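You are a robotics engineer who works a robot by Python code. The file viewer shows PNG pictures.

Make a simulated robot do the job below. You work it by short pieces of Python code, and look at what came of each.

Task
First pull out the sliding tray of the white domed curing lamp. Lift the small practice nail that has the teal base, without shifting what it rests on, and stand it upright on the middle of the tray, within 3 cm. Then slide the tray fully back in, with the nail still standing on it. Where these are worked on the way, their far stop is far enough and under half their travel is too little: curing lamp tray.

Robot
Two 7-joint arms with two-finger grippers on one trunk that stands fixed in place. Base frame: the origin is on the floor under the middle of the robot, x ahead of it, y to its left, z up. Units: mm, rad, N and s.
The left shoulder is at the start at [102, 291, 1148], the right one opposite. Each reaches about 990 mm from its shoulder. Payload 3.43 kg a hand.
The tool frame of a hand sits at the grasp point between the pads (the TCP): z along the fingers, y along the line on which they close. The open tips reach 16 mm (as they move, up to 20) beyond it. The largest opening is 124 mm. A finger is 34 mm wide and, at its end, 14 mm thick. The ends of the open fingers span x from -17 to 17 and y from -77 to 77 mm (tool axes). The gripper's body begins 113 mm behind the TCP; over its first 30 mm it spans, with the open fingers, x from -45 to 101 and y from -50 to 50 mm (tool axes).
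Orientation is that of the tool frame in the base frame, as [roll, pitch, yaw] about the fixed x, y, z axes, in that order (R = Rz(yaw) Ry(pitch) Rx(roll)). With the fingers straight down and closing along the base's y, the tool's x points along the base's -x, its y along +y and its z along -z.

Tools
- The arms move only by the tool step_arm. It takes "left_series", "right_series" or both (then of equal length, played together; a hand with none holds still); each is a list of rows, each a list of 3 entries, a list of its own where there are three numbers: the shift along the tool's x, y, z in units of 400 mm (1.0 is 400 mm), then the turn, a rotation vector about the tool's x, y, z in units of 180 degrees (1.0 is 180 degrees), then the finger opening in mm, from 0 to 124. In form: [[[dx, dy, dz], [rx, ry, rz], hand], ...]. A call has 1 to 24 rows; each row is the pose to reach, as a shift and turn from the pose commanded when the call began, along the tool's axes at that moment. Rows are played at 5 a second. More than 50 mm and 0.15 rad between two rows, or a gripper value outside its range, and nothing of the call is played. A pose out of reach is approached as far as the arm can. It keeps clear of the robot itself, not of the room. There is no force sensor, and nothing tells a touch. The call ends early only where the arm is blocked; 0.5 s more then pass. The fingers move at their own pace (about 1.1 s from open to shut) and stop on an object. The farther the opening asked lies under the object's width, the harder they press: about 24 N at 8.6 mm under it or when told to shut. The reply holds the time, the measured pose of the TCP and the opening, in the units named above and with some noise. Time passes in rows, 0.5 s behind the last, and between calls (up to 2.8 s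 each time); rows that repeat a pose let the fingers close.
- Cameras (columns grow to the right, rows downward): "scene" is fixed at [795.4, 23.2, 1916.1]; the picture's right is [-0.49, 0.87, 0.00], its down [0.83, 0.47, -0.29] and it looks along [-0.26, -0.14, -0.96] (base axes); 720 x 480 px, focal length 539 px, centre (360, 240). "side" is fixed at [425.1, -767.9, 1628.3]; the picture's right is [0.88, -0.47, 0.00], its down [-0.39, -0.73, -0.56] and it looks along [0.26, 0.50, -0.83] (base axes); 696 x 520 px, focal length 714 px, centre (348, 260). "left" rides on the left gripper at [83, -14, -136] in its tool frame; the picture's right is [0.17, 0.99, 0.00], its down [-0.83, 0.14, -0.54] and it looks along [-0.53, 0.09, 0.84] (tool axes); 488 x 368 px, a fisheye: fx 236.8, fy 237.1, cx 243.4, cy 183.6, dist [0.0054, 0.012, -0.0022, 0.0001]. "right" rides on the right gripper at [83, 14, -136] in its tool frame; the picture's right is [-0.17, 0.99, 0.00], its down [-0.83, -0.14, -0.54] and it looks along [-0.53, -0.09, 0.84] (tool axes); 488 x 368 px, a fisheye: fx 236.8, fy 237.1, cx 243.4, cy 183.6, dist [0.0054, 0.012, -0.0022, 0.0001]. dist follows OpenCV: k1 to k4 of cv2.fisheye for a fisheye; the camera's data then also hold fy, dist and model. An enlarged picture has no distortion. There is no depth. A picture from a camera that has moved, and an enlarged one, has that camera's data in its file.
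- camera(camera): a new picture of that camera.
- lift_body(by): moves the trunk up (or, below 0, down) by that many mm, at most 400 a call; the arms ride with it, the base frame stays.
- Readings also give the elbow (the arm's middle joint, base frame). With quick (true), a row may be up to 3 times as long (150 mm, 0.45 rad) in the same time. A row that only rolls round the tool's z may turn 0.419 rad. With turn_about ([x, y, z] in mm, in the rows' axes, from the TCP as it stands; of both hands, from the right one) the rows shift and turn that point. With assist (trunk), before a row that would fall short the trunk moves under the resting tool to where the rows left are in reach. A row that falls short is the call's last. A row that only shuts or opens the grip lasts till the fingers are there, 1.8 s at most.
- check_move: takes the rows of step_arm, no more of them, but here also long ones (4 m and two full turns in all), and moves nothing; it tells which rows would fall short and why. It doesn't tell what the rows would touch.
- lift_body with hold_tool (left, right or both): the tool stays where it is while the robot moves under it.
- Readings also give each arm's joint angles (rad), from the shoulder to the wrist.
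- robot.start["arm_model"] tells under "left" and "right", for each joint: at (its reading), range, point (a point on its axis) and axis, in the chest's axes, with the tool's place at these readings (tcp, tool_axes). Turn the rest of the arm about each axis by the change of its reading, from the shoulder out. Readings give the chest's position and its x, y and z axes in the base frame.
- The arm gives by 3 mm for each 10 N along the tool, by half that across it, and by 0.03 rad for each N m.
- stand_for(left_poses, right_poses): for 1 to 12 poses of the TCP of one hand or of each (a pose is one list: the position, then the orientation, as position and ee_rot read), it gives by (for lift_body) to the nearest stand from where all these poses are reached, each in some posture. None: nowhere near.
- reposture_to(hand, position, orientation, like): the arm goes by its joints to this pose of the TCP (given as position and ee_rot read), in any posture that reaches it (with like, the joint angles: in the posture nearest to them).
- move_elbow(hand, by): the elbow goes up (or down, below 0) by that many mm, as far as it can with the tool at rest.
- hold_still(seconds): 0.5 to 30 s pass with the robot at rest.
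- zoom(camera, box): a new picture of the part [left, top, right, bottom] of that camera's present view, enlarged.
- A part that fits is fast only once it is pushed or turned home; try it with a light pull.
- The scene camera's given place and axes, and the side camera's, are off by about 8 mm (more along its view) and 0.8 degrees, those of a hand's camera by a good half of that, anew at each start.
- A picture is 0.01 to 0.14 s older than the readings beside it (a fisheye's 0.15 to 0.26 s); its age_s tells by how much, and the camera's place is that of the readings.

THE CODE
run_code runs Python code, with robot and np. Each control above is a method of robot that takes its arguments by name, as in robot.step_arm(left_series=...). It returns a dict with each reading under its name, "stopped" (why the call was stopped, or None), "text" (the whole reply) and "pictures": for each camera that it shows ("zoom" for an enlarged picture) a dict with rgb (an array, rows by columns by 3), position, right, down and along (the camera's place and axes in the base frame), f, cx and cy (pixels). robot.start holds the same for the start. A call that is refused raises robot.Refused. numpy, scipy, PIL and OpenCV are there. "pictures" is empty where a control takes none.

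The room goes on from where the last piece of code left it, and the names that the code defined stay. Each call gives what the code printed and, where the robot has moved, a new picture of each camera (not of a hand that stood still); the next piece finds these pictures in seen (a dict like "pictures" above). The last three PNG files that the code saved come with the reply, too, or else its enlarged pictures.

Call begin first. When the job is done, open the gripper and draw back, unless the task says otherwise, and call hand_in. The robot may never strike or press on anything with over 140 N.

Request:
begin()

```text
The code runs in /workdir/runs/start0.
time_s: 0.0
left_position: [532.5, 399.9, 1044.1]
left_ee_rot: [-3.14, -0.001, -3.141]
left_opening: 123.6
left_joint angles: [0.141, 2.447, 0.595, 1.892, -1.208, 0.675, 2.492]
left_elbow: [267.2, 521.9, 1407.2]
right_position: [430.2, -522.9, 955.6]
right_ee_rot: [3.14, 0.0, -3.14]
right_opening: 124.1
right_joint angles: [0.475, 2.241, 0.014, 2.133, -1.051, 0.464, 2.314]
right_elbow: [170.6, -590.1, 1380.1]
trunk travel left (down, up): [-298.0, 293.0]
chest position: [85.5, -0.0, 1159.1]
chest axes: [[0.8119, 0.0, -0.5838], [0.0, 1.0, 0.0], [0.5838, 0.0, 0.8119]]
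at 0 s; pictures: scene, right, left, side
```

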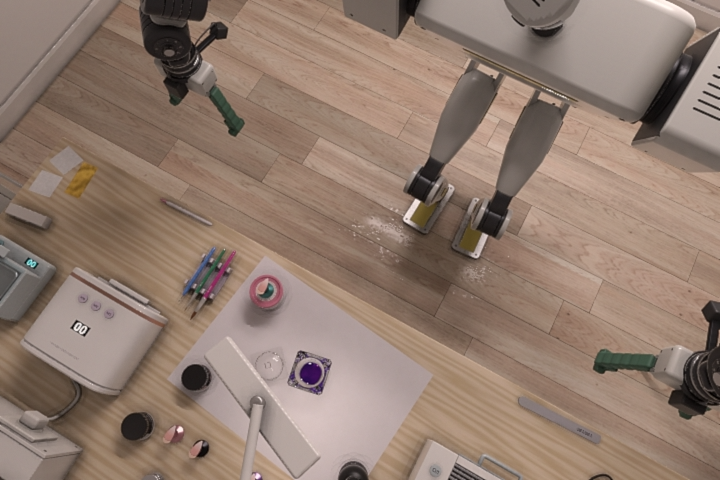

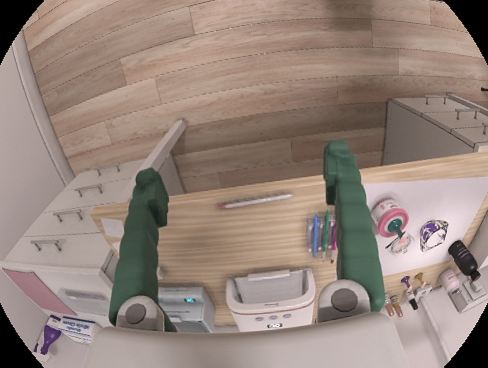

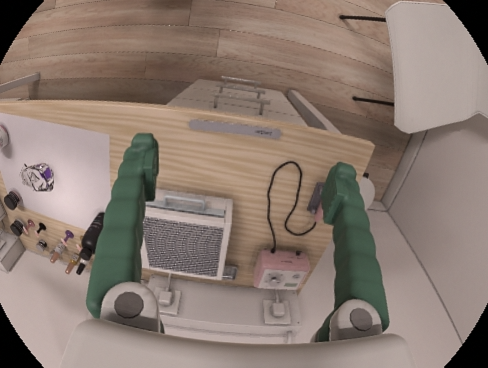

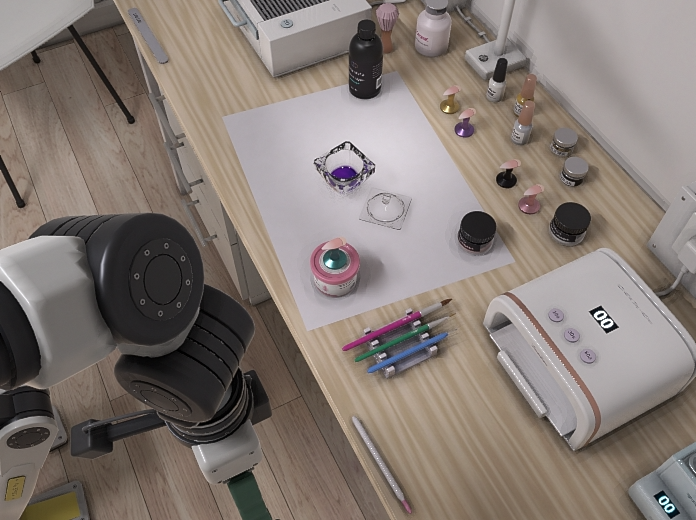

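```python
import pprint
print(robot.start.keys())
pprint.pprint(robot.start['arm_model'])
for k,v in robot.start['pictures'].items():
    print(k,{a:b for a,b in v.items() if a!='rgb'})
Z={}
Z['side_nail']=robot.zoom(camera='side',box=[278,220,394,306])['pictures']['zoom']
Z['side_lamp']=robot.zoom(camera='side',box=[460,270,696,460])['pictures']['zoom']
Z['scene_nail']=robot.zoom(camera='scene',box=[210,250,330,330])['pictures']['zoom']
```

```text
dict_keys(['stopped', 'text', 'time_s', 'left_position', 'left_ee_rot', 'left_opening', 'left_joint angles', 'left_elbow', 'right_position', 'right_ee_rot', 'right_opening', 'right_joint angles', 'right_elbow', 'trunk travel left (down, up)', 'chest position', 'chest axes', 'pictures', 'arm_model'])
{'left': {'at': [0.14137, 2.4473, 0.59586, 1.89141, -1.20812, 0.67597, 2.49303],
          'axis': [[0.0, -1.0, 0.0],
                   [0.99, 0.0, 0.141],
                   [0.1083, -0.6399, -0.7608],
                   [0.6303, 0.636, -0.4452],
                   [-0.1395, -0.4713, -0.8709],
                   [-0.4905, 0.7969, -0.3527],
                   [-0.5838, 0.0001, 0.8119]],
          'point': [[20.0, 216.0, 0.0],
                    [20.0, 291.0, 0.0],
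                    [7.5, 364.8, 87.8],
                    [3.0, 523.3, 307.9],
                    [217.5, 370.5, 393.2],
                    [286.5, 400.8, 365.7],
                    [318.6, 400.8, 321.0]],
          'range': [[-1.15192, 2.96706],
                    [-0.40143, 2.56563],
                    [-2.56563, 2.56563],
                    [0.03491, 2.51327],
                    [-1.46608, 1.46608],
                    [-2.00713, 2.00713],
                    [-3.00197, 3.00197]],
          'slides': [False, False, False, False, False, False, False],
          'tcp': [429.5, 400.8, 166.8],
          'tool_axes': [[-0.8119, -0.0002, -0.5838],
                        [-0.0001, 1.0, -0.0002],
                        [0.5838, -0.0001, -0.8119]]},
 'right': {'at': [0.47473,
                  2.2417,
                  0.01361,
                  2.13209,
                  -1.05156,
                  0.46373,
                  2.31413],
           'axis': [[0.0, -1.0, 0.0],
                    [-0.8894, 0.0, -0.4571],
                    [-0.2841, -0.7833, 0.5529],
                    [-0.3701, 0.6216, 0.6904],
                    [0.2302, -0.6586, 0.7164],
                    [0.5977, 0.6767, 0.43],
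                    [0.5839, 0.0002, -0.8119]],
           'point': [[20.0, -216.1, 0.0],
                     [20.0, -291.0, 0.0],
                     [-12.8, -381.4, 63.8],
                     [-60.9, -592.1, 227.7],
                     [193.9, -496.7, 278.4],
                     [255.5, -523.1, 234.3],
                     [287.7, -523.1, 189.7]],
           'range': [[-1.15192, 2.96706],
                     [-0.40143, 2.56563],
                     [-2.56563, 2.56563],
                     [0.03491, 2.51327],
                     [-1.46608, 1.46608],
                     [-2.00713, 2.00713],
                     [-3.00197, 3.00197]],
           'slides': [False, False, False, False, False, False, False],
           'tcp': [398.6, -523.0, 35.4],
           'tool_axes': [[-0.8119, 0.0001, -0.5839],
                         [0.0, 1.0, 0.0002],
                         [0.5839, 0.0002, -0.8119]]}}
scene {'position': array([ 795.4,   23.2, 1916.1]), 'right': array([-0.4889,  0.8723,  0.    ]), 'down': array([ 0.8338,  0.4673, -0.2938]), 'along': array([-0.2563, -0.1436, -0.9559]), 'f': 538.8, 'cx': 360.0, 'cy': 240.0, 'age_s': 0.018}
right {'position': array([ 346. , -508.2, 1091.7]), 'right': array([ 1.669e-01,  9.860e-01, -6.000e-04]), 'down': array([ 0.8313, -0.1403,  0.538 ]), 'along': array([ 0.5303, -0.0902, -0.843 ]), 'f': 236.8, 'cx': 243.4, 'cy': 183.6, 'fy': 237.1, 'dist': array([ 0.0054,  0.012 , -0.0022,  0.0001]), 'model': 'fisheye', 'age_s': 0.221}
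left {'position': array([ 448.3,  386.3, 1179.2]), 'right': array([-1.651e-01,  9.862e-01,  1.000e-04]), 'down': array([0.8308, 0.139 , 0.5389]), 'along': array([ 0.5316,  0.0891, -0.8424]), 'f': 236.8, 'cx': 243.4, 'cy': 183.6, 'fy': 237.1, 'dist': array([ 0.0054,  0.012 , -0.0022,  0.0001]), 'model': 'fisheye', 'age_s': 0.175}
side {'position': array([ 425.1, -767.9, 1628.3]), 'right': array([ 0.8848, -0.4659,  0.    ]), 'down': array([-0.3854, -0.7319, -0.562 ]), 'along': array([ 0.2618,  0.4972, -0.8272]), 'f': 714.3, 'cx': 348.0, 'cy': 260.0, 'age_s': 0.039}
at 0 s; pictures: 002_zoom.png, 003_zoom.png, 004_zoom.png
```

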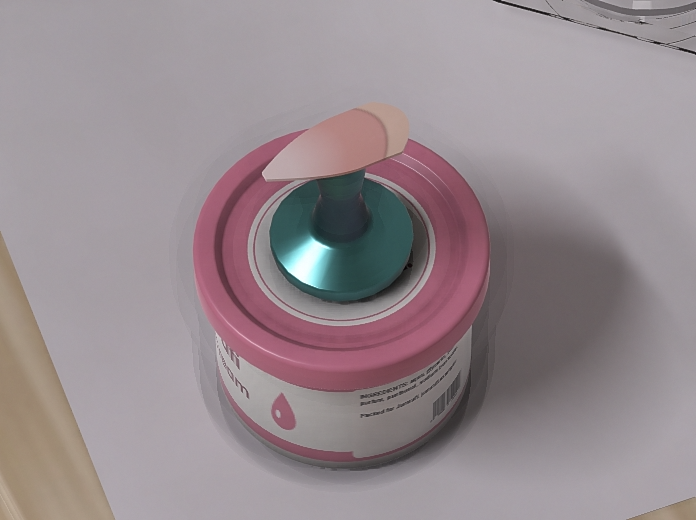

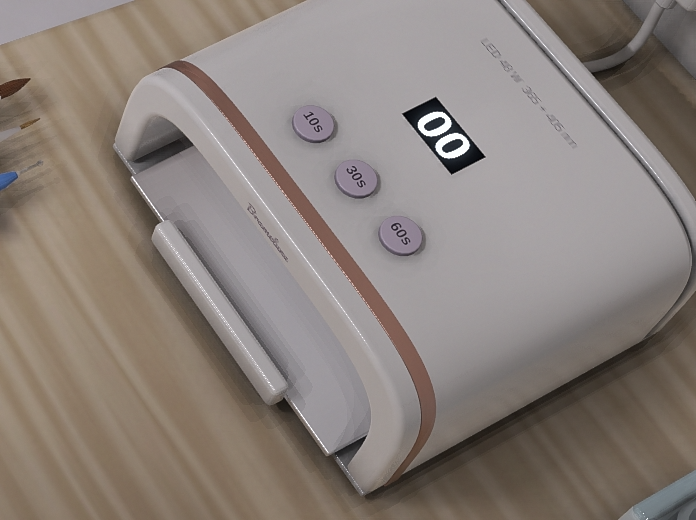

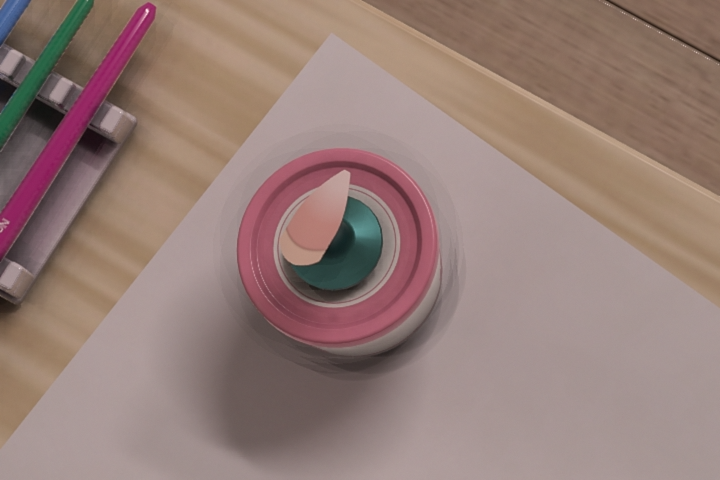

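```python
Z['scene_lamp']=robot.zoom(camera='scene',box=[0,250,210,390])['pictures']['zoom']
Z['right_lamp']=robot.zoom(camera='right',box=[215,248,335,338])['pictures']['zoom']
Z['right_nail']=robot.zoom(camera='right',box=[350,185,440,255])['pictures']['zoom']
for k,v in Z.items():
    print(k,v['rgb'].shape,{a:b for a,b in v.items() if a!='rgb'})
```

```text
side_nail (520, 696, 3) {'position': array([ 425.1, -767.9, 1628.3]), 'right': array([ 0.8848, -0.4659,  0.    ]), 'down': array([-0.3854, -0.7319, -0.562 ]), 'along': array([ 0.2618,  0.4972, -0.8272]), 'f': 4286.1, 'cx': 420.0, 'cy': 242.0, 'age_s': 0.039}
side_lamp (520, 696, 3) {'position': array([ 425.1, -767.9, 1628.3]), 'right': array([ 0.8848, -0.4659,  0.    ]), 'down': array([-0.3854, -0.7319, -0.562 ]), 'along': array([ 0.2618,  0.4972, -0.8272]), 'f': 1955.0, 'cx': -256.4, 'cy': -27.4, 'age_s': 0.039}
scene_nail (480, 720, 3) {'position': array([ 795.4,   23.2, 1916.1]), 'right': array([-0.4889,  0.8723,  0.    ]), 'down': array([ 0.8338,  0.4673, -0.2938]), 'along': array([-0.2563, -0.1436, -0.9559]), 'f': 3232.9, 'cx': 900.0, 'cy': -60.0, 'age_s': 0.018}
scene_lamp (480, 720, 3) {'position': array([ 795.4,   23.2, 1916.1]), 'right': array([-0.4889,  0.8723,  0.    ]), 'down': array([ 0.8338,  0.4673, -0.2938]), 'along': array([-0.2563, -0.1436, -0.9559]), 'f': 1847.4, 'cx': 1234.3, 'cy': -34.3, 'age_s': 0.018}
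right_lamp (488, 488, 3) {'position': array([ 346. , -508.2, 1091.7]), 'right': array([ 1.669e-01,  9.860e-01, -6.000e-04]), 'down': array([ 0.8313, -0.1403,  0.538 ]), 'along': array([ 0.5303, -0.0902, -0.843 ]), 'f': 789.1, 'cx': 110.5, 'cy': -184.4, 'age_s': 0.221}
right_nail (488, 488, 3) {'position': array([ 346. , -508.2, 1091.7]), 'right': array([ 1.669e-01,  9.860e-01, -6.000e-04]), 'down': array([ 0.8313, -0.1403,  0.538 ]), 'along': array([ 0.5303, -0.0902, -0.843 ]), 'f': 760.5, 'cx': -367.1, 'cy': 86.3, 'age_s': 0.221}
at 0 s; pictures: 005_zoom.png, 006_zoom.png, 007_zoom.png
```

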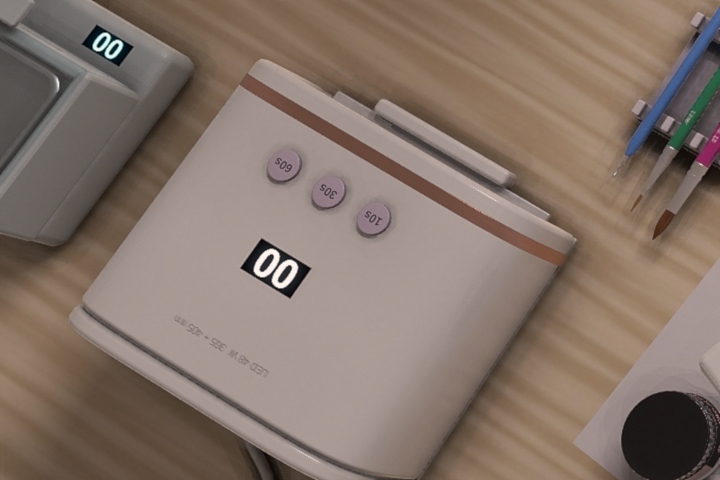

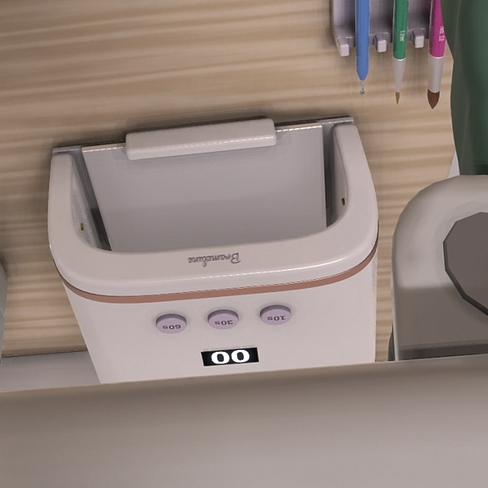

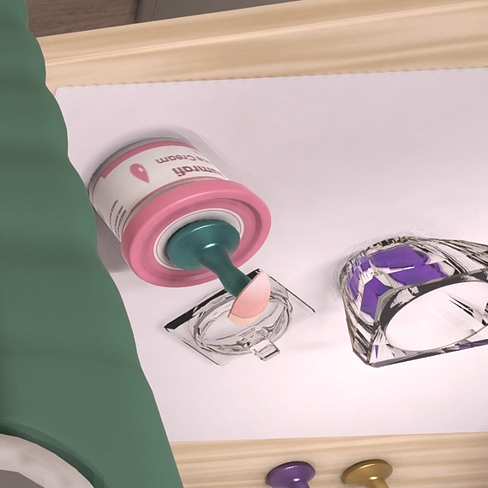

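```python
import cv2
from PIL import Image, ImageDraw
from scipy.spatial.transform import Rotation as Rot
np.set_printoptions(precision=2,suppress=True)
def ray(p,u,v):
    if p.get('model')=='fisheye':
        K=np.array([[p['f'],0,p['cx']],[0,p['fy'],p['cy']],[0,0,1.]])
        x,y=cv2.fisheye.undistortPoints(np.array([[[u,v]]],float),K,np.array(p['dist'],float))[0,0]
    else:
        x,y=(u-p['cx'])/p['f'],(v-p['cy'])/p['f']
    d=x*np.array(p['right'])+y*np.array(p['down'])+np.array(p['along'])
    return np.array(p['position'],float),d/np.linalg.norm(d)
def proj(p,P):
    q=np.array(P,float)-p['position']
    c=np.array([q@p['right'],q@p['down'],q@p['along']])
    if p.get('model')=='fisheye':
        K=np.array([[p['f'],0,p['cx']],[0,p['fy'],p['cy']],[0,0,1.]])
        return cv2.fisheye.distortPoints(np.array([[c[:2]/c[2]]]),K,np.array(p['dist'],float))[0,0]
    return np.array([p['cx']+p['f']*c[0]/c[2],p['cy']+p['f']*c[1]/c[2]])
def tri(*obs):
    A=np.zeros((3,3));b=np.zeros(3);rs=[]
    for p,u,v in obs:
        o,d=ray(p,u,v);M=np.eye(3)-np.outer(d,d);A+=M;b+=M@o;rs.append((o,M))
    X=np.linalg.solve(A,b)
    return X,np.array([np.linalg.norm(M@(X-o)) for o,M in rs])
def onz(p,u,v,z):
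    o,d=ray(p,u,v);return o+d*(z-o[2])/d[2]
sl,cl,rl=Z['side_lamp'],Z['scene_lamp'],Z['right_lamp']
print('10s',tri((sl,314,123),(cl,373,218),(rl,276,316)))
print('30s',tri((sl,356,177),(cl,328,192),(rl,223,321)))
print('60s',tri((sl,401,234),(cl,283,165),(rl,171,324)))
print('disp',tri((sl,443,135),(cl,276,268),(rl,230,357)))
print('handle L',tri((sl,162,228),(cl,512,181),(rl,273,138)))
print('handle R',tri((sl,276,396),(cl,380,104),(rl,130,153)))
print('tray corner L',tri((sl,132,177),(cl,550,215),(rl,322,124)))
print('tray corner R',tri((sl,329,455),(cl,338,91),(rl,82,148)))
print('body corner L',tri((sl,114,146),(rl,353,119)))
print('body corner R',tri((sl,365,494),(rl,51,150)))
sn,cn,rn=Z['side_nail'],Z['scene_nail'],Z['right_nail']
print('nail tip',tri((sn,264,177),(cn,347,171),(rn,264,272)))
print('nail base',tri((sn,342,238),(cn,335,241),(rn,203,243)))
print('jar lid',tri((sn,342,240),(cn,338,245),(rn,199,236)))
S=robot.start['pictures']
print('paper corner',tri((S['side'],307,330),(cn,333,34),(rn,57,87)))
```

```text
10s (array([ 878.36, -495.13,  844.95]), array([10.98,  9.82,  1.99]))
30s (array([ 878.53, -527.33,  845.06]), array([11.61, 10.14,  2.12]))
60s (array([ 878.62, -559.9 ,  844.59]), array([11.62, 10.35,  1.82]))
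disp (array([ 928.96, -527.33,  843.49]), array([11.71,  9.91,  2.6 ]))
handle L (array([ 824.36, -477.73,  758.05]), array([11.31,  8.7 ,  3.38]))
handle R (array([ 822.81, -576.54,  760.16]), array([13.38, 11.64,  2.64]))
tray corner L (array([ 830.06, -444.75,  749.76]), array([10.64, 10.09,  1.46]))
tray corner R (array([ 830.25, -610.65,  748.99]), array([12.09, 11.23,  1.14]))
body corner L (array([ 817.37, -425.83,  758.45]), array([0.83, 0.83]))
body corner R (array([ 817.66, -630.23,  757.9 ]), array([0.63, 0.63]))
nail tip (array([ 661.45, -259.96,  834.09]), array([8.04, 9.64, 2.35]))
nail base (array([ 680.6 , -260.03,  795.8 ]), array([7.93, 9.69, 2.27]))
jar lid (array([ 680.94, -258.92,  791.51]), array([7.67, 9.9 , 2.39]))
paper corner (array([ 607.65, -317.06,  740.3 ]), array([ 9.23, 10.51,  1.37]))
at 0 s; pictures: none, as the robot has not moved
```

```python
def Rof(e): return Rot.from_euler('xyz',e).as_matrix()
def eul(R): return Rot.from_matrix(R).as_euler('xyz')
RD=np.array([[-1.,0,0],[0,1,0],[0,0,-1]])
cmd={'right':[np.array(robot.start['right_position'],float),RD.copy(),124.],
     'left':[np.array(robot.start['left_position'],float),RD.copy(),124.]}
last=robot.start
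def mkrows(h,wps,step=30.,astep=0.12):
    p0,R0,g0=cmd[h]; rows=[];poses=[]
    pa,Ra,ga=p0,R0,g0
    for (pb,Rb,gb) in wps:
        pb=pa if pb is None else np.array(pb,float); Rb=Ra if Rb is None else Rb; gb=ga if gb is None else gb
        rv=Rot.from_matrix(Ra.T@Rb).as_rotvec()
        n=max(1,int(np.ceil(max(np.linalg.norm(pb-pa)/step,np.linalg.norm(rv)/astep)-1e-9)))
        for i in range(1,n+1):
            t=i/n
            poses.append((pa+(pb-pa)*t,Ra@Rot.from_rotvec(rv*t).as_matrix(),float(gb)))
        pa,Ra,ga=pb,Rb,gb
    return poses
def torows(h,poses):
    p0,R0,_=cmd[h]
    return [[(R0.T@(p-p0)/400).tolist(),(Rot.from_matrix(R0.T@R).as_rotvec()/np.pi).tolist(),g] for p,R,g in poses]
def rep(r,h='right'):
    p=np.array(r[h+'_position']);R=Rof(r[h+'_ee_rot'])
    print(f"t={r['time_s']} pos={p} err={p-cmd[h][0]} roterr={Rot.from_matrix(R@cmd[h][1].T).as_rotvec()*1000}mrad open={r[h+'_opening']} q={np.array(r[h+'_joint angles'])} elbow={np.array(r[h+'_elbow'])} stopped={r['stopped']}")
def play(h,poses,**kw):
    global last
    for i in range(0,len(poses),24):
        ch=poses[i:i+24]
        r=robot.step_arm(**{h+'_series':torows(h,ch)},**kw); last=r
        cmd[h]=[ch[-1][0].copy(),ch[-1][1].copy(),ch[-1][2]]
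        if r['stopped']:
            print('STOPPED',r['text']); rep(r,h); raise RuntimeError('stopped')
    rep(r,h); return r
def go(p=None,R=None,g=None,h='right',step=30.,astep=0.12,**kw):
    return play(h,mkrows(h,[(p,R,g)],step,astep),**kw)
def chk(wps,h='right'):
    ps=mkrows(h,wps,1e9,1e9)
    print(robot.check_move(**{h+'_series':torows(h,ps)})['text'])
def zoomat(cam,P,half,p=None):
    p=p or robot.camera(camera=cam)['pictures'][cam]
    u,v=proj(p,P); H,W=p['rgb'].shape[:2]
    box=[max(0,u-half),max(0,v-half*.75),min(W,u+half),min(H,v+half*.75)]
    z=robot.zoom(camera=cam,box=[int(round(b)) for b in box])
    q=z['pictures']['zoom']; q['tcp']=np.array(last['right_position']); q['R']=Rof(last['right_ee_rot'])
    return q
r=go([620,-527,930])
print(r['text'])
Z['l1']=zoomat('right',[830,-527,770],75)
```

```text
t=1.9 pos=[ 622.1 -527.1  929.4] err=[ 2.1 -0.1 -0.6] roterr=[1.59 4.   0.59]mrad open=124.1 q=[-0.17  2.44  0.4   1.46 -1.03  0.63  2.16] elbow=[ 339.4 -531.  1336.6] stopped=None
time_s: 1.9
left_position: [532.5, 399.8, 1044.2]
left_ee_rot: [-3.14, -0.001, -3.141]
left_opening: 123.6
left_joint angles: [0.143, 2.447, 0.595, 1.892, -1.21, 0.677, 2.492]
left_elbow: [267.2, 521.9, 1407.2]
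right_position: [622.1, -527.1, 929.4]
right_ee_rot: [3.14, -0.004, -3.141]
right_opening: 124.1
right_joint angles: [-0.175, 2.443, 0.403, 1.459, -1.028, 0.627, 2.162]
right_elbow: [339.4, -531.0, 1336.6]
right joints allow a turn about the tool's z of: [0.873, -5.236]
trunk travel left (down, up): [-298.0, 293.0]
chest position: [85.5, -0.1, 1158.7]
chest axes: [[0.8117, 0.0001, -0.584], [-0.0001, 1.0, 0.0001], [0.584, -0.0001, 0.8117]]
at 2 s; pictures: scene, right, side, 010_zoom.png
```

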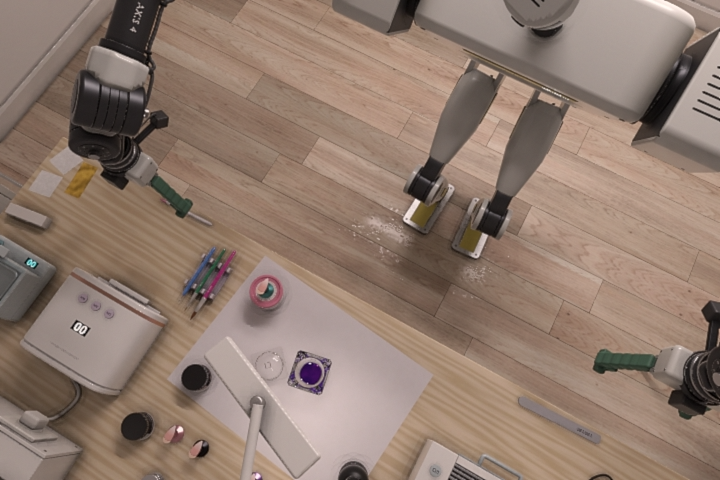

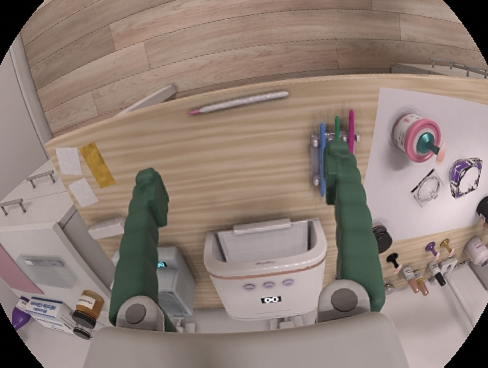

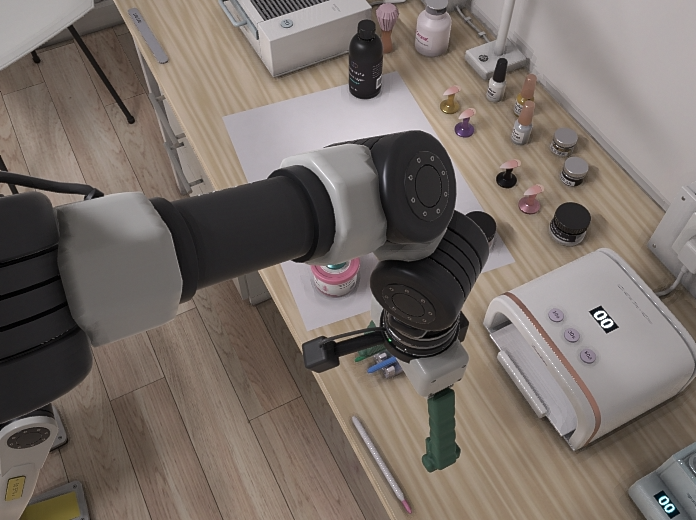

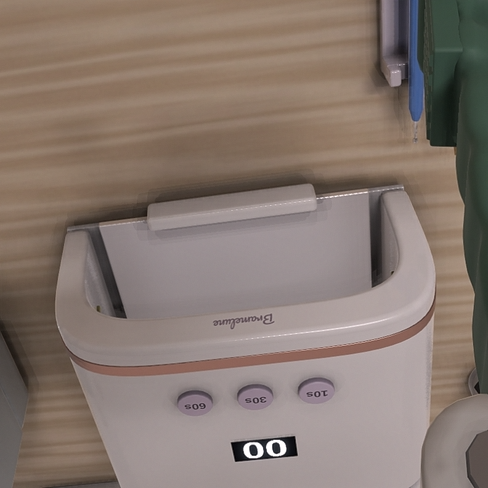

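```python
Z['n1']=zoomat('right',[680,-260,800],42)
go([690,-527,830])
Z['l2']=zoomat('right',[830,-527,770],85)
Z['g_side']=robot.zoom(camera='side',box=[330,250,630,475])['pictures']['zoom']
```

```text
t=3.4 pos=[ 691.8 -528.4  829.5] err=[ 1.8 -1.4 -0.5] roterr=[-0.59  4.    0.59]mrad open=124.1 q=[-0.55  2.54  0.52  1.1  -0.94  0.64  2.11] elbow=[ 415.  -496.8 1251.7] stopped=None
at 3 s; pictures: scene, right, side, 013_zoom.png, 016_zoom.png, 017_zoom.png
```

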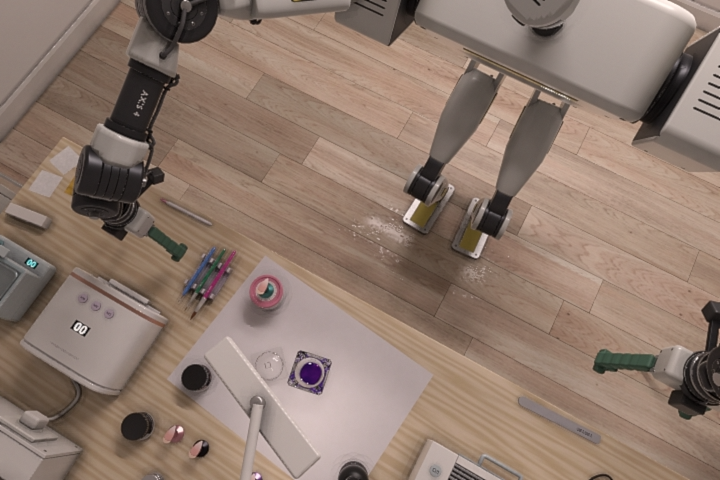

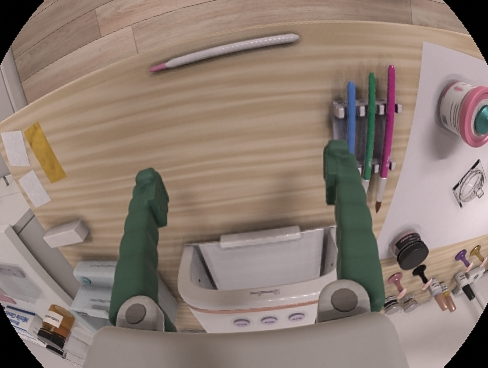

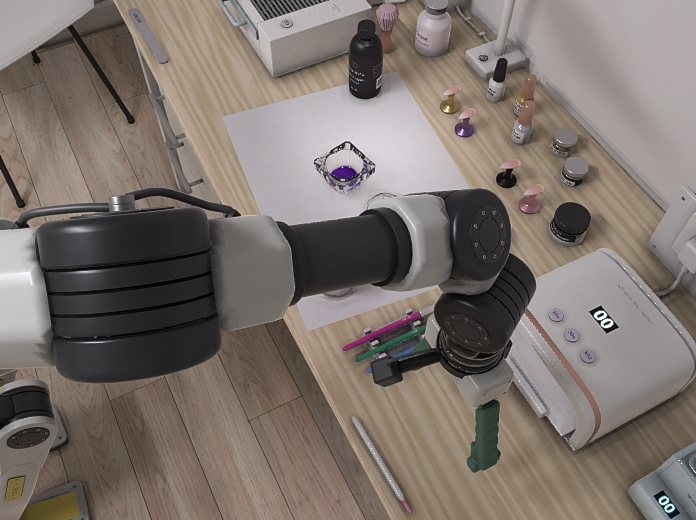

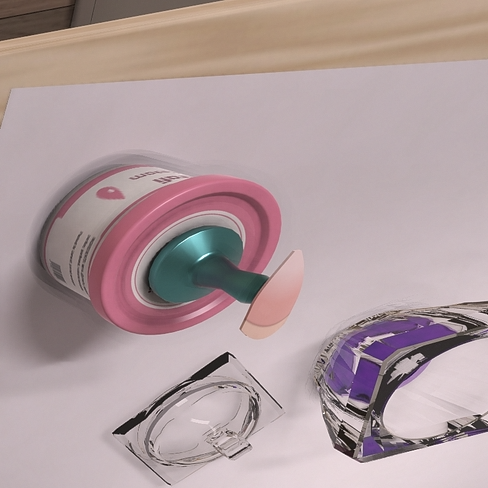

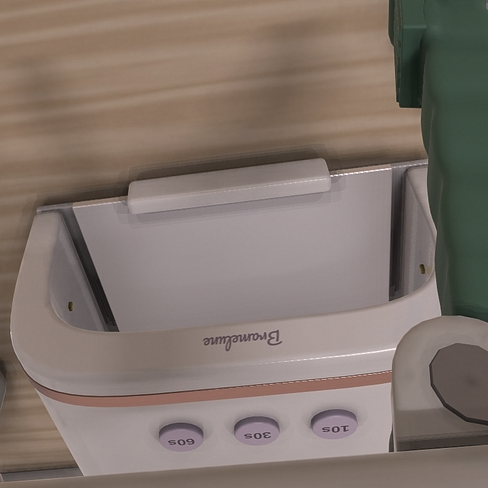

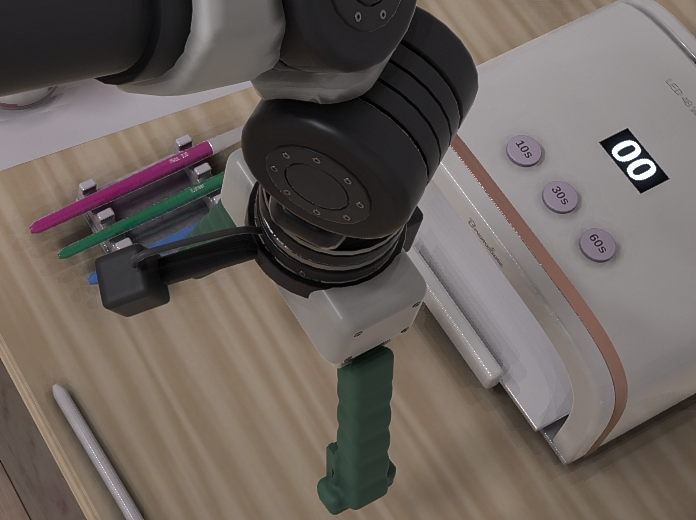

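```python
def Rz(a): return Rot.from_euler('z',a,degrees=True).as_matrix()
def Ry(a): return Rot.from_euler('y',a,degrees=True).as_matrix()
def Rx(a): return Rot.from_euler('x',a,degrees=True).as_matrix()
chk([([690,-527,900],None,None),([760,-620,900],Rz(90)@RD,None),([760,-527,900],Rz(179)@RD,None)])
print(robot.stand_for(right_poses=[[820,-527,760,*eul(RD)],[680,-260,820,*eul(RD)]]))
go([690,-527,900])
go([760,-620,900],Rz(90)@RD)
Z['l3']=zoomat('right',[840,-527,780],85)
```

```text
right hand would fall short: row 2, 3 (row 2: joint 2, 5 at its end (1 is at the shoulder); short by 83.0 mm and 1.082 rad; another posture of the arm reaches the last pose; with assist the robot looks for a place from which the rows are in reach)
{'stopped': None, 'text': 'by: None', 'by': None, 'pictures': {}}
t=4.5 pos=[ 691.2 -527.2  899.9] err=[ 1.2 -0.2 -0.1] roterr=[-2.59 -3.   -0.6 ]mrad open=124.1 q=[-0.42  2.56  0.48  1.11 -1.03  0.72  2.06] elbow=[ 401.2 -487.2 1289.3] stopped=None
t=6.1 pos=[ 707.6 -553.4  900.8] err=[-52.4  66.6   0.8] roterr=[    4.46    -4.8  -1125.2 ]mrad open=124.1 q=[-0.64  2.56  0.9   0.68 -1.45  0.55  1.18] elbow=[ 428.1 -480.3 1222.9] stopped=None
at 6 s; pictures: scene, right, side, 024_zoom.png
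```

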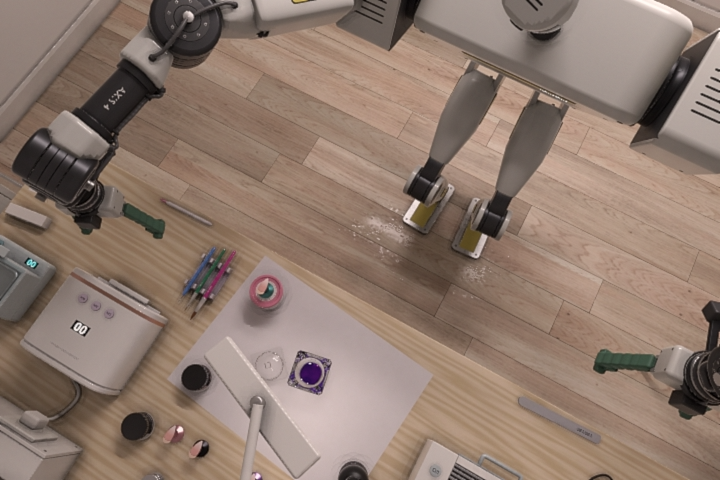

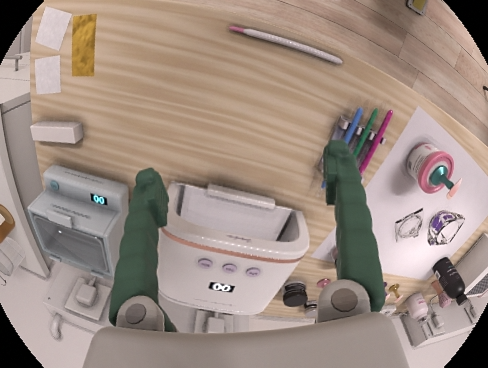

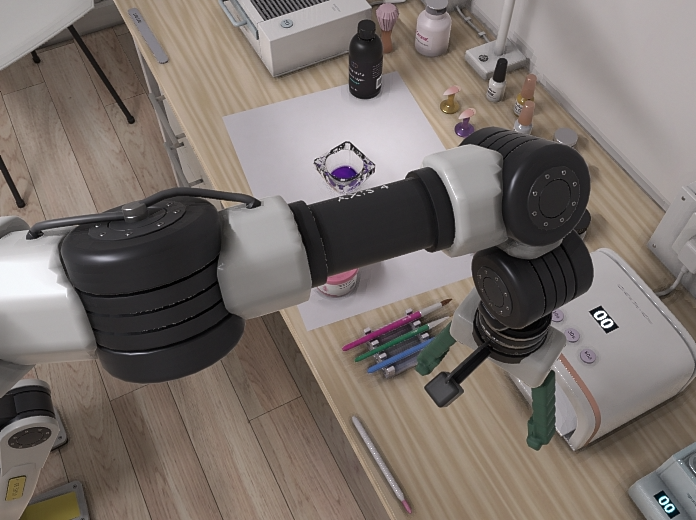

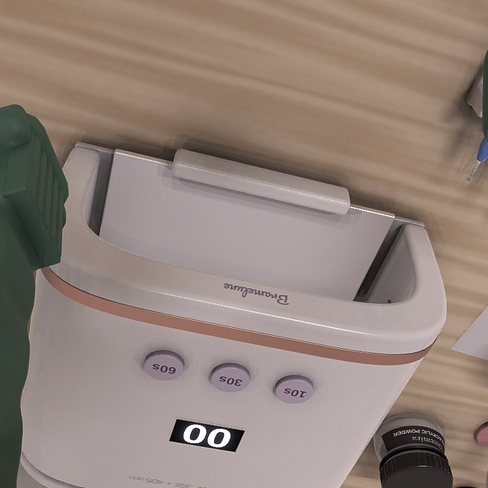

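```python
print(last['text'])
def sync(h='right',r=None):
    r=r or last
    cmd[h]=[np.array(r[h+'_position'],float),Rof(r[h+'_ee_rot']),cmd[h][2]]
sync()
AM=robot.start['arm_model']
def fk(q,h='right',chest=None,pts=False):
    m=AM[h]; chest=chest or (np.array(last['chest position']),np.array(last['chest axes']).T)
    R=np.eye(3);t=np.zeros(3);P=[]
    for i in range(7):
        a=np.array(m['axis'][i]);a=a/np.linalg.norm(a);p=np.array(m['point'][i])
        P.append(chest[0]+chest[1]@(R@p+t))
        Ri=Rot.from_rotvec(a*(q[i]-m['at'][i])).as_matrix()
        t=R@(p-Ri@p)+t;R=R@Ri
    pos=chest[0]+chest[1]@(R@np.array(m['tcp'])+t);RR=chest[1]@R@np.array(m['tool_axes']).T
    return (pos,RR,np.array(P)) if pts else (pos,RR)
p,R,P=fk(last['right_joint angles'],pts=True);print(p,eul(R),P)
from scipy.optimize import least_squares
def ik(p,R,q0,h='right',chest=None,w=0.5):
    rg=np.array(AM[h]['range']);q0=np.clip(q0,rg[:,0]+.031,rg[:,1]-.031)
    def f(q):
        a,b=fk(q,h,chest)
        return np.r_[a-p,300*Rot.from_matrix(b@R.T).as_rotvec(),w*(q-q0)]
    s=least_squares(f,q0,bounds=(rg[:,0]+.03,rg[:,1]-.03))
    return s.x,np.linalg.norm(s.fun[:6])
def tilt(a,yaw=0,flip=False):
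    R=Rz(yaw)@Ry(-a)@RD
    return R@Rz(180) if flip else R
print(tilt(30))
q0=np.array([-0.55,2.54,0.52,1.1,-0.94,0.64,2.11])
for a in [0,10,20,30,45,60]:
    for fl in [False,True]:
        qq=q0.copy()
        if fl: qq[6]-=np.pi
        print(a,fl,[ (lambda s:(s[0],round(s[1],1)))(ik(np.array(P),tilt(a,0,fl),qq)) for P in ([815,-527,765],[700,-527,765])],robot.stand_for(right_poses=[[815,-527,765,*eul(tilt(a,0,fl))],[700,-527,765,*eul(tilt(a,0,fl))]])['by'])
```

```text
time_s: 6.1
left_position: [532.5, 400.1, 1044.2]
left_ee_rot: [-3.14, -0.001, -3.141]
left_opening: 123.6
left_joint angles: [0.157, 2.449, 0.597, 1.888, -1.218, 0.688, 2.487]
left_elbow: [264.7, 523.8, 1404.0]
right_position: [707.6, -553.4, 900.8]
right_ee_rot: [-3.14, 0.006, -2.696]
right_opening: 124.1
right_joint angles: [-0.637, 2.562, 0.899, 0.682, -1.45, 0.546, 1.175]
right_elbow: [428.1, -480.3, 1222.9]
right hand out of reach, approached as far as the arm can: row 5 (row 5: joint 2, 5 at its end (1 is at the shoulder); short by 9.0 mm and 0.105 rad)
right joints allow a turn about the tool's z of: [1.745, -4.363]
trunk travel left (down, up): [-298.0, 293.0]
chest position: [87.8, 0.5, 1154.4]
chest axes: [[0.8091, 0.0, -0.5877], [0.0, 1.0, -0.0001], [0.5877, 0.0, 0.8091]]
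[ 708.81 -552.63  900.93] [-3.14  0.01 -2.7 ] [[ 103.98 -215.6  1142.67]
 [ 103.98 -290.5  1142.68]
 [ 196.06 -353.72 1171.74]
 [ 430.11 -480.21 1224.61]
 [ 704.96 -511.08 1214.53]
 [ 707.44 -552.65 1145.96]
 [ 707.82 -552.71 1090.95]]
[[-0.87  0.    0.5 ]
 [ 0.    1.    0.  ]
 [-0.5   0.   -0.87]]
0 False [(array([-0.93,  2.54,  1.2 ,  0.69, -1.17,  0.26,  1.73]), np.float64(70.3)), (array([-0.71,  2.54,  0.65,  0.99, -0.96,  0.57,  2.05]), np.float64(0.0))] -200.0
0 True [(array([-0.93,  2.54,  1.2 ,  0.69, -1.17,  0.25, -1.41]), np.float64(70.2)), (array([-0.71,  2.54,  0.65,  1.  , -0.96,  0.57, -1.09]), np.float64(0.0))] -200.0
10 False [(array([-0.94,  2.54,  1.19,  0.68, -1.07,  0.25,  1.75]), np.float64(32.8)), (array([-0.6 ,  2.4 ,  0.59,  1.28, -0.75,  0.34,  2.2 ]), np.float64(0.0))] -200.0
10 True [(array([-0.94,  2.54,  1.2 ,  0.68, -1.07,  0.25, -1.39]), np.float64(32.7)), (array([-0.6 ,  2.4 ,  0.59,  1.28, -0.75,  0.34, -0.94]), np.float64(0.0))] -200.0
20 False [(array([-0.83,  2.54,  0.81,  0.84, -0.72,  0.38,  2.06]), np.float64(0.0)), (array([-0.55,  2.27,  0.59,  1.47, -0.63,  0.11,  2.22]), np.float64(0.0))] -200.0
20 True [(array([-0.83,  2.54,  0.8 ,  0.84, -0.72,  0.38, -1.08]), np.float64(0.0)), (array([-0.55,  2.27,  0.59,  1.47, -0.63,  0.11, -0.93]), np.float64(0.0))] -200.0
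30 False [(array([-0.74,  2.42,  0.68,  1.12, -0.46,  0.16,  2.19]), np.float64(0.0)), (array([-0.54,  2.16,  0.58,  1.61, -0.48, -0.1 ,  2.18]), np.float64(0.0))] -200.0
30 True [(array([-0.74,  2.42,  0.68,  1.12, -0.46,  0.16, -0.95]), np.float64(0.0)), (array([-0.54,  2.16,  0.58,  1.61, -0.48, -0.1 , -0.96]), np.float64(0.0))] -200.0
45 False [(array([-0.77,  2.28,  0.67,  1.33, -0.18, -0.14,  2.14]), np.float64(0.0)), (array([-0.6 ,  2.02,  0.56,  1.74, -0.16, -0.36,  2.01]), np.float64(0.0))] -100.0
45 True [(array([-0.77,  2.28,  0.67,  1.33, -0.18, -0.14, -1.  ]), np.float64(0.0)), (array([-0.6 ,  2.02,  0.56,  1.74, -0.16, -0.36, -1.13]), np.float64(0.0))] -100.0
60 False [(array([-0.88,  2.21,  0.67,  1.39,  0.2 , -0.35,  2.  ]), np.float64(0.0)), (array([-0.79,  1.96,  0.57,  1.77,  0.32, -0.49,  1.76]), np.float64(0.0))] -100.0
60 True [(array([-0.88,  2.21,  0.67,  1.39,  0.2 , -0.35, -1.14]), np.float64(0.0)), (array([-0.79,  1.96,  0.57,  1.77,  0.32, -0.49, -1.39]), np.float64(0.0))] -100.0
at 6 s; pictures: scene, side
```

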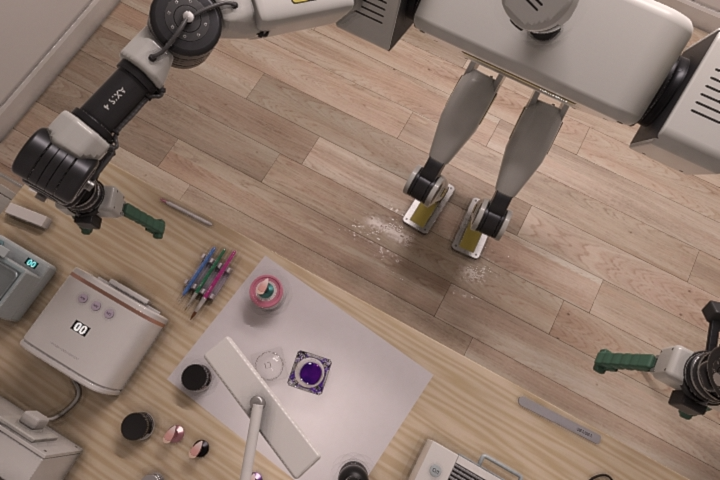

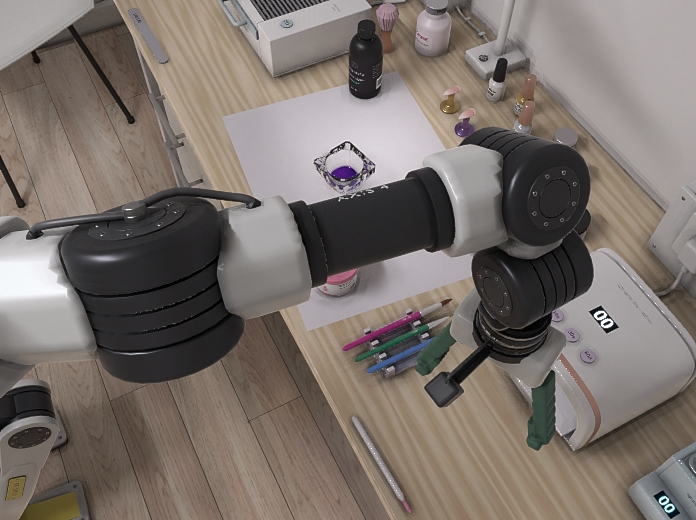

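```python
def play(h,poses,**kw):
    global last
    for i in range(0,len(poses),24):
        ch=poses[i:i+24]
        r=robot.step_arm(**{h+'_series':torows(h,ch)},**kw); last=r
        cmd[h]=[ch[-1][0].copy(),ch[-1][1].copy(),ch[-1][2]]
        if r['stopped'] or 'out of reach' in r['text']:
            print('STOPPED',r['text']); rep(r,h); sync(h); raise RuntimeError('stopped')
    rep(r,h); return r
go([660,-527,900],tilt(15))
last=robot.lift_body(by=-120,hold_tool='right');print(last['text'])
```

```text
t=7.5 pos=[ 659.1 -528.4  898.9] err=[-0.9 -1.4 -1.1] roterr=[-5.4  -1.2  -3.04]mrad open=124.1 q=[-0.43  2.12  1.01  1.54 -1.23  0.13  2.08] elbow=[ 308.2 -602.4 1235.6] stopped=None
time_s: 9.9
left_position: [532.1, 400.4, 924.5]
left_ee_rot: [-3.14, -0.001, -3.141]
left_opening: 123.6
left_joint angles: [0.36, 2.424, 0.553, 1.995, -1.197, 0.7, 2.536]
left_elbow: [271.4, 531.3, 1287.8]
right_position: [658.6, -528.4, 898.8]
right_ee_rot: [-3.136, 0.261, -3.139]
right_opening: 124.1
right_joint angles: [-0.079, 2.129, 1.028, 1.555, -1.464, 0.255, 2.053]
right_elbow: [312.7, -604.8, 1161.5]
trunk travel left (down, up): [-172.0, 419.0]
chest position: [120.4, 0.5, 1031.1]
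chest axes: [[0.7434, 0.0, -0.6688], [0.0, 1.0, 0.0], [0.6688, 0.0, 0.7434]]
at 10 s; pictures: scene, right, left, side
```

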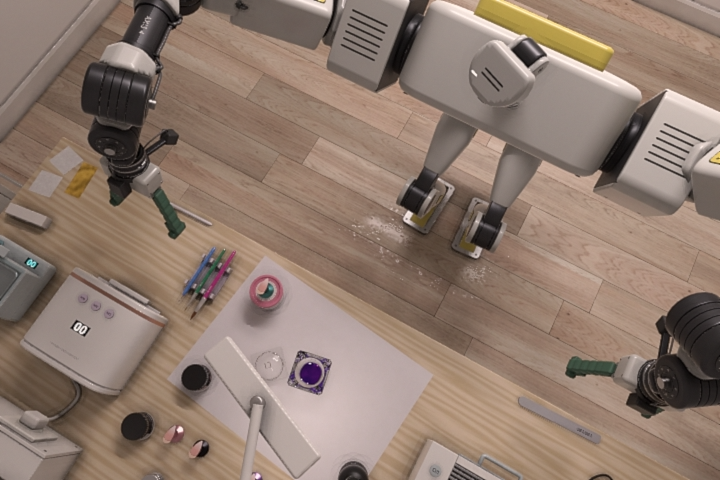

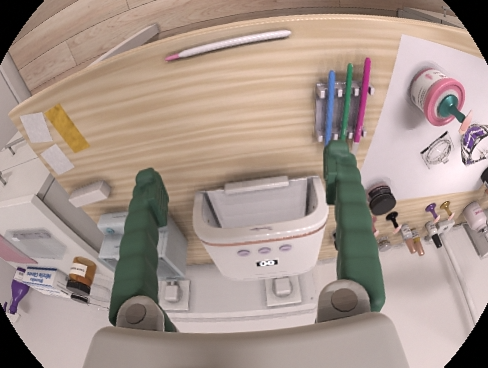

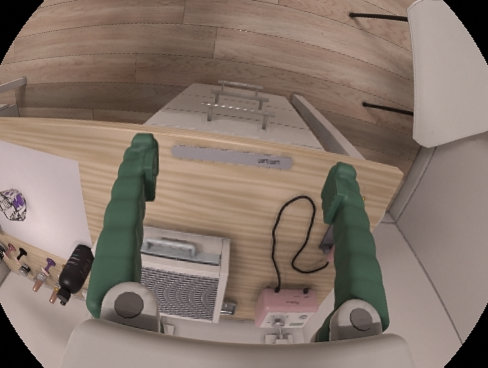

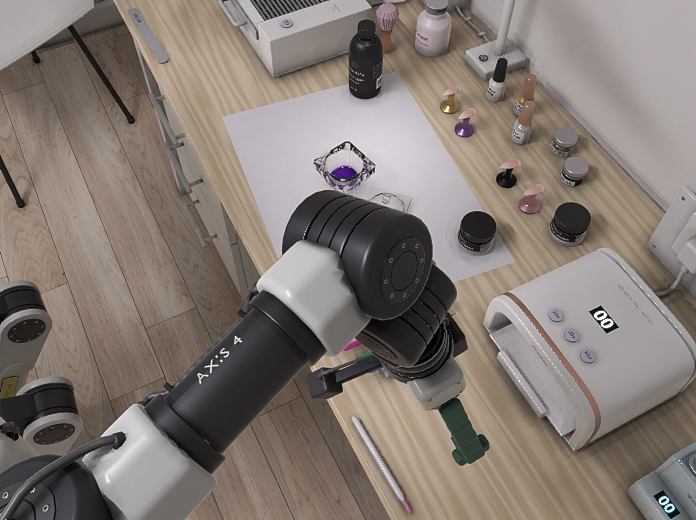

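```python
def go(p=None,R=None,g=None,h='right',step=30.,astep=0.12,check=True,**kw):
    if check:
        ps=mkrows(h,[(p,R,g)],60,0.25)[:24]
        t=robot.check_move(**{h+'_series':torows(h,ps)})['text']
        if 'short' in t: raise RuntimeError(t)
    return play(h,mkrows(h,[(p,R,g)],step,astep),**kw)
chk([([700,-527,810],tilt(30),None)])
go([700,-527,810],tilt(30))
Z['l4']=zoomat('right',[840,-527,780],90)
```

```text
every row is in reach
t=11.1 pos=[ 702.  -528.7  808. ] err=[ 2.  -1.7 -2. ] roterr=[ 1.38  1.6  -1.8 ]mrad open=124.1 q=[-0.13  1.98  0.85  1.77 -1.02 -0.03  2.15] elbow=[ 283.7 -635.1 1111.1] stopped=None
at 11 s; pictures: scene, right, side, 046_zoom.png
```

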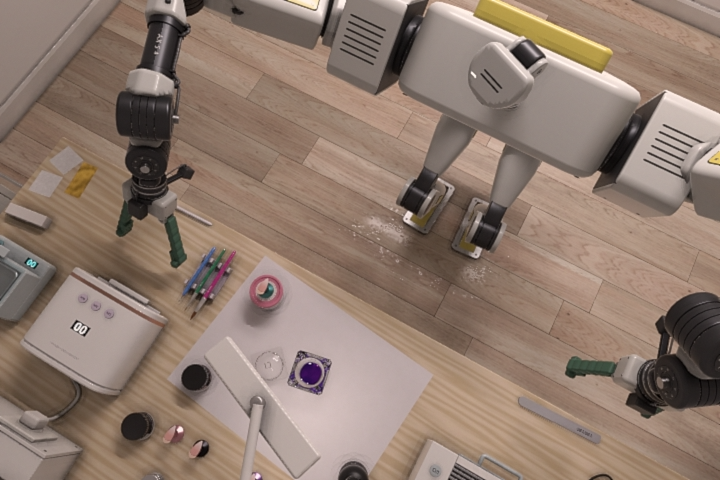

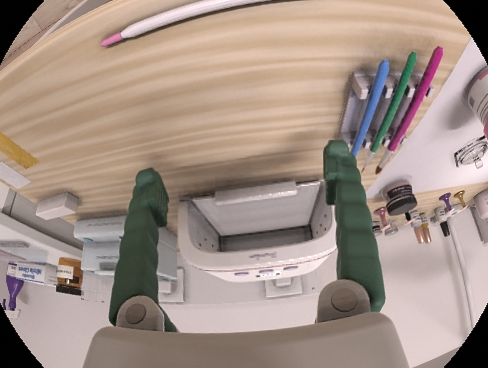

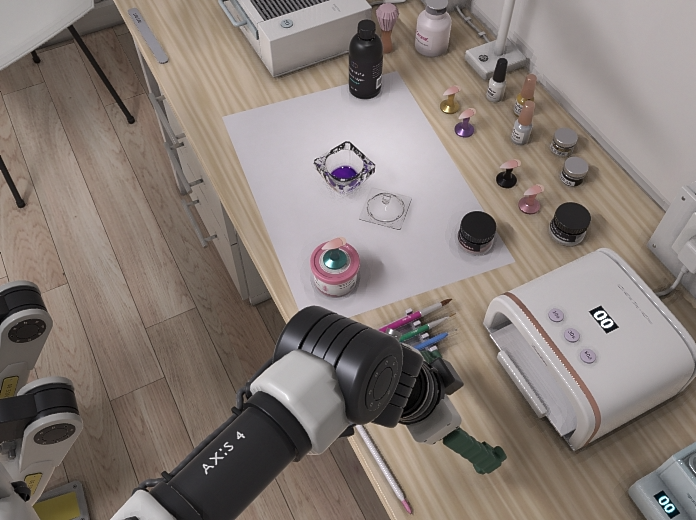

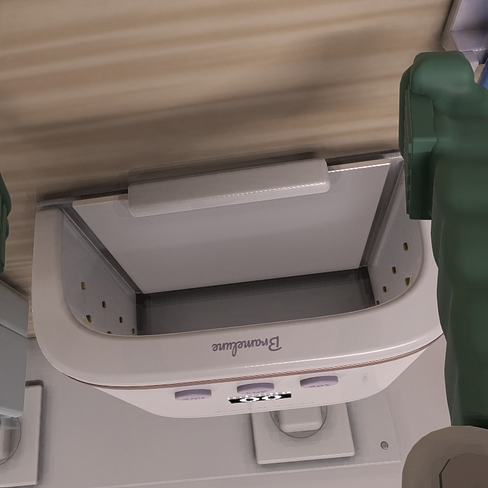

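```python
go([720,-527,890],tilt(25))
go([780,-580,900],tilt(25)@Rz(-80),astep=0.14)
Z['l5']=zoomat('right',[840,-527,780],85)
Z['n5']=zoomat('right',[680,-260,800],42)
go([790,-527,900],tilt(25)@Rz(-179.9),astep=0.14)
Z['l6']=zoomat('right',[840,-527,780],95)
```

```text
t=12.2 pos=[ 719.  -529.4  889.4] err=[-1.  -2.4 -0.6] roterr=[-1.44 -0.67  0.92]mrad open=124.1 q=[-0.04  2.15  0.87  1.55 -1.18  0.2   2.1 ] elbow=[ 310.8 -601.6 1165.8] stopped=None
t=14.7 pos=[ 779.7 -579.4  898. ] err=[-0.3  0.6 -2. ] roterr=[1.83 1.63 0.4 ]mrad open=124.1 q=[-0.07  2.35  0.6   1.2  -0.95  0.46  0.62] elbow=[ 355.9 -553.1 1193.9] stopped=None
t=17.8 pos=[ 790.6 -527.6  899.3] err=[ 0.6 -0.6 -0.7] roterr=[-1.27 -2.67  6.33]mrad open=124.1 q=[-0.01  2.46  0.45  1.32 -0.77  0.49 -0.9 ] elbow=[ 360.2 -523.9 1224.2] stopped=None
at 18 s; pictures: scene, right, side, 053_zoom.png, 055_zoom.png, 059_zoom.png
```

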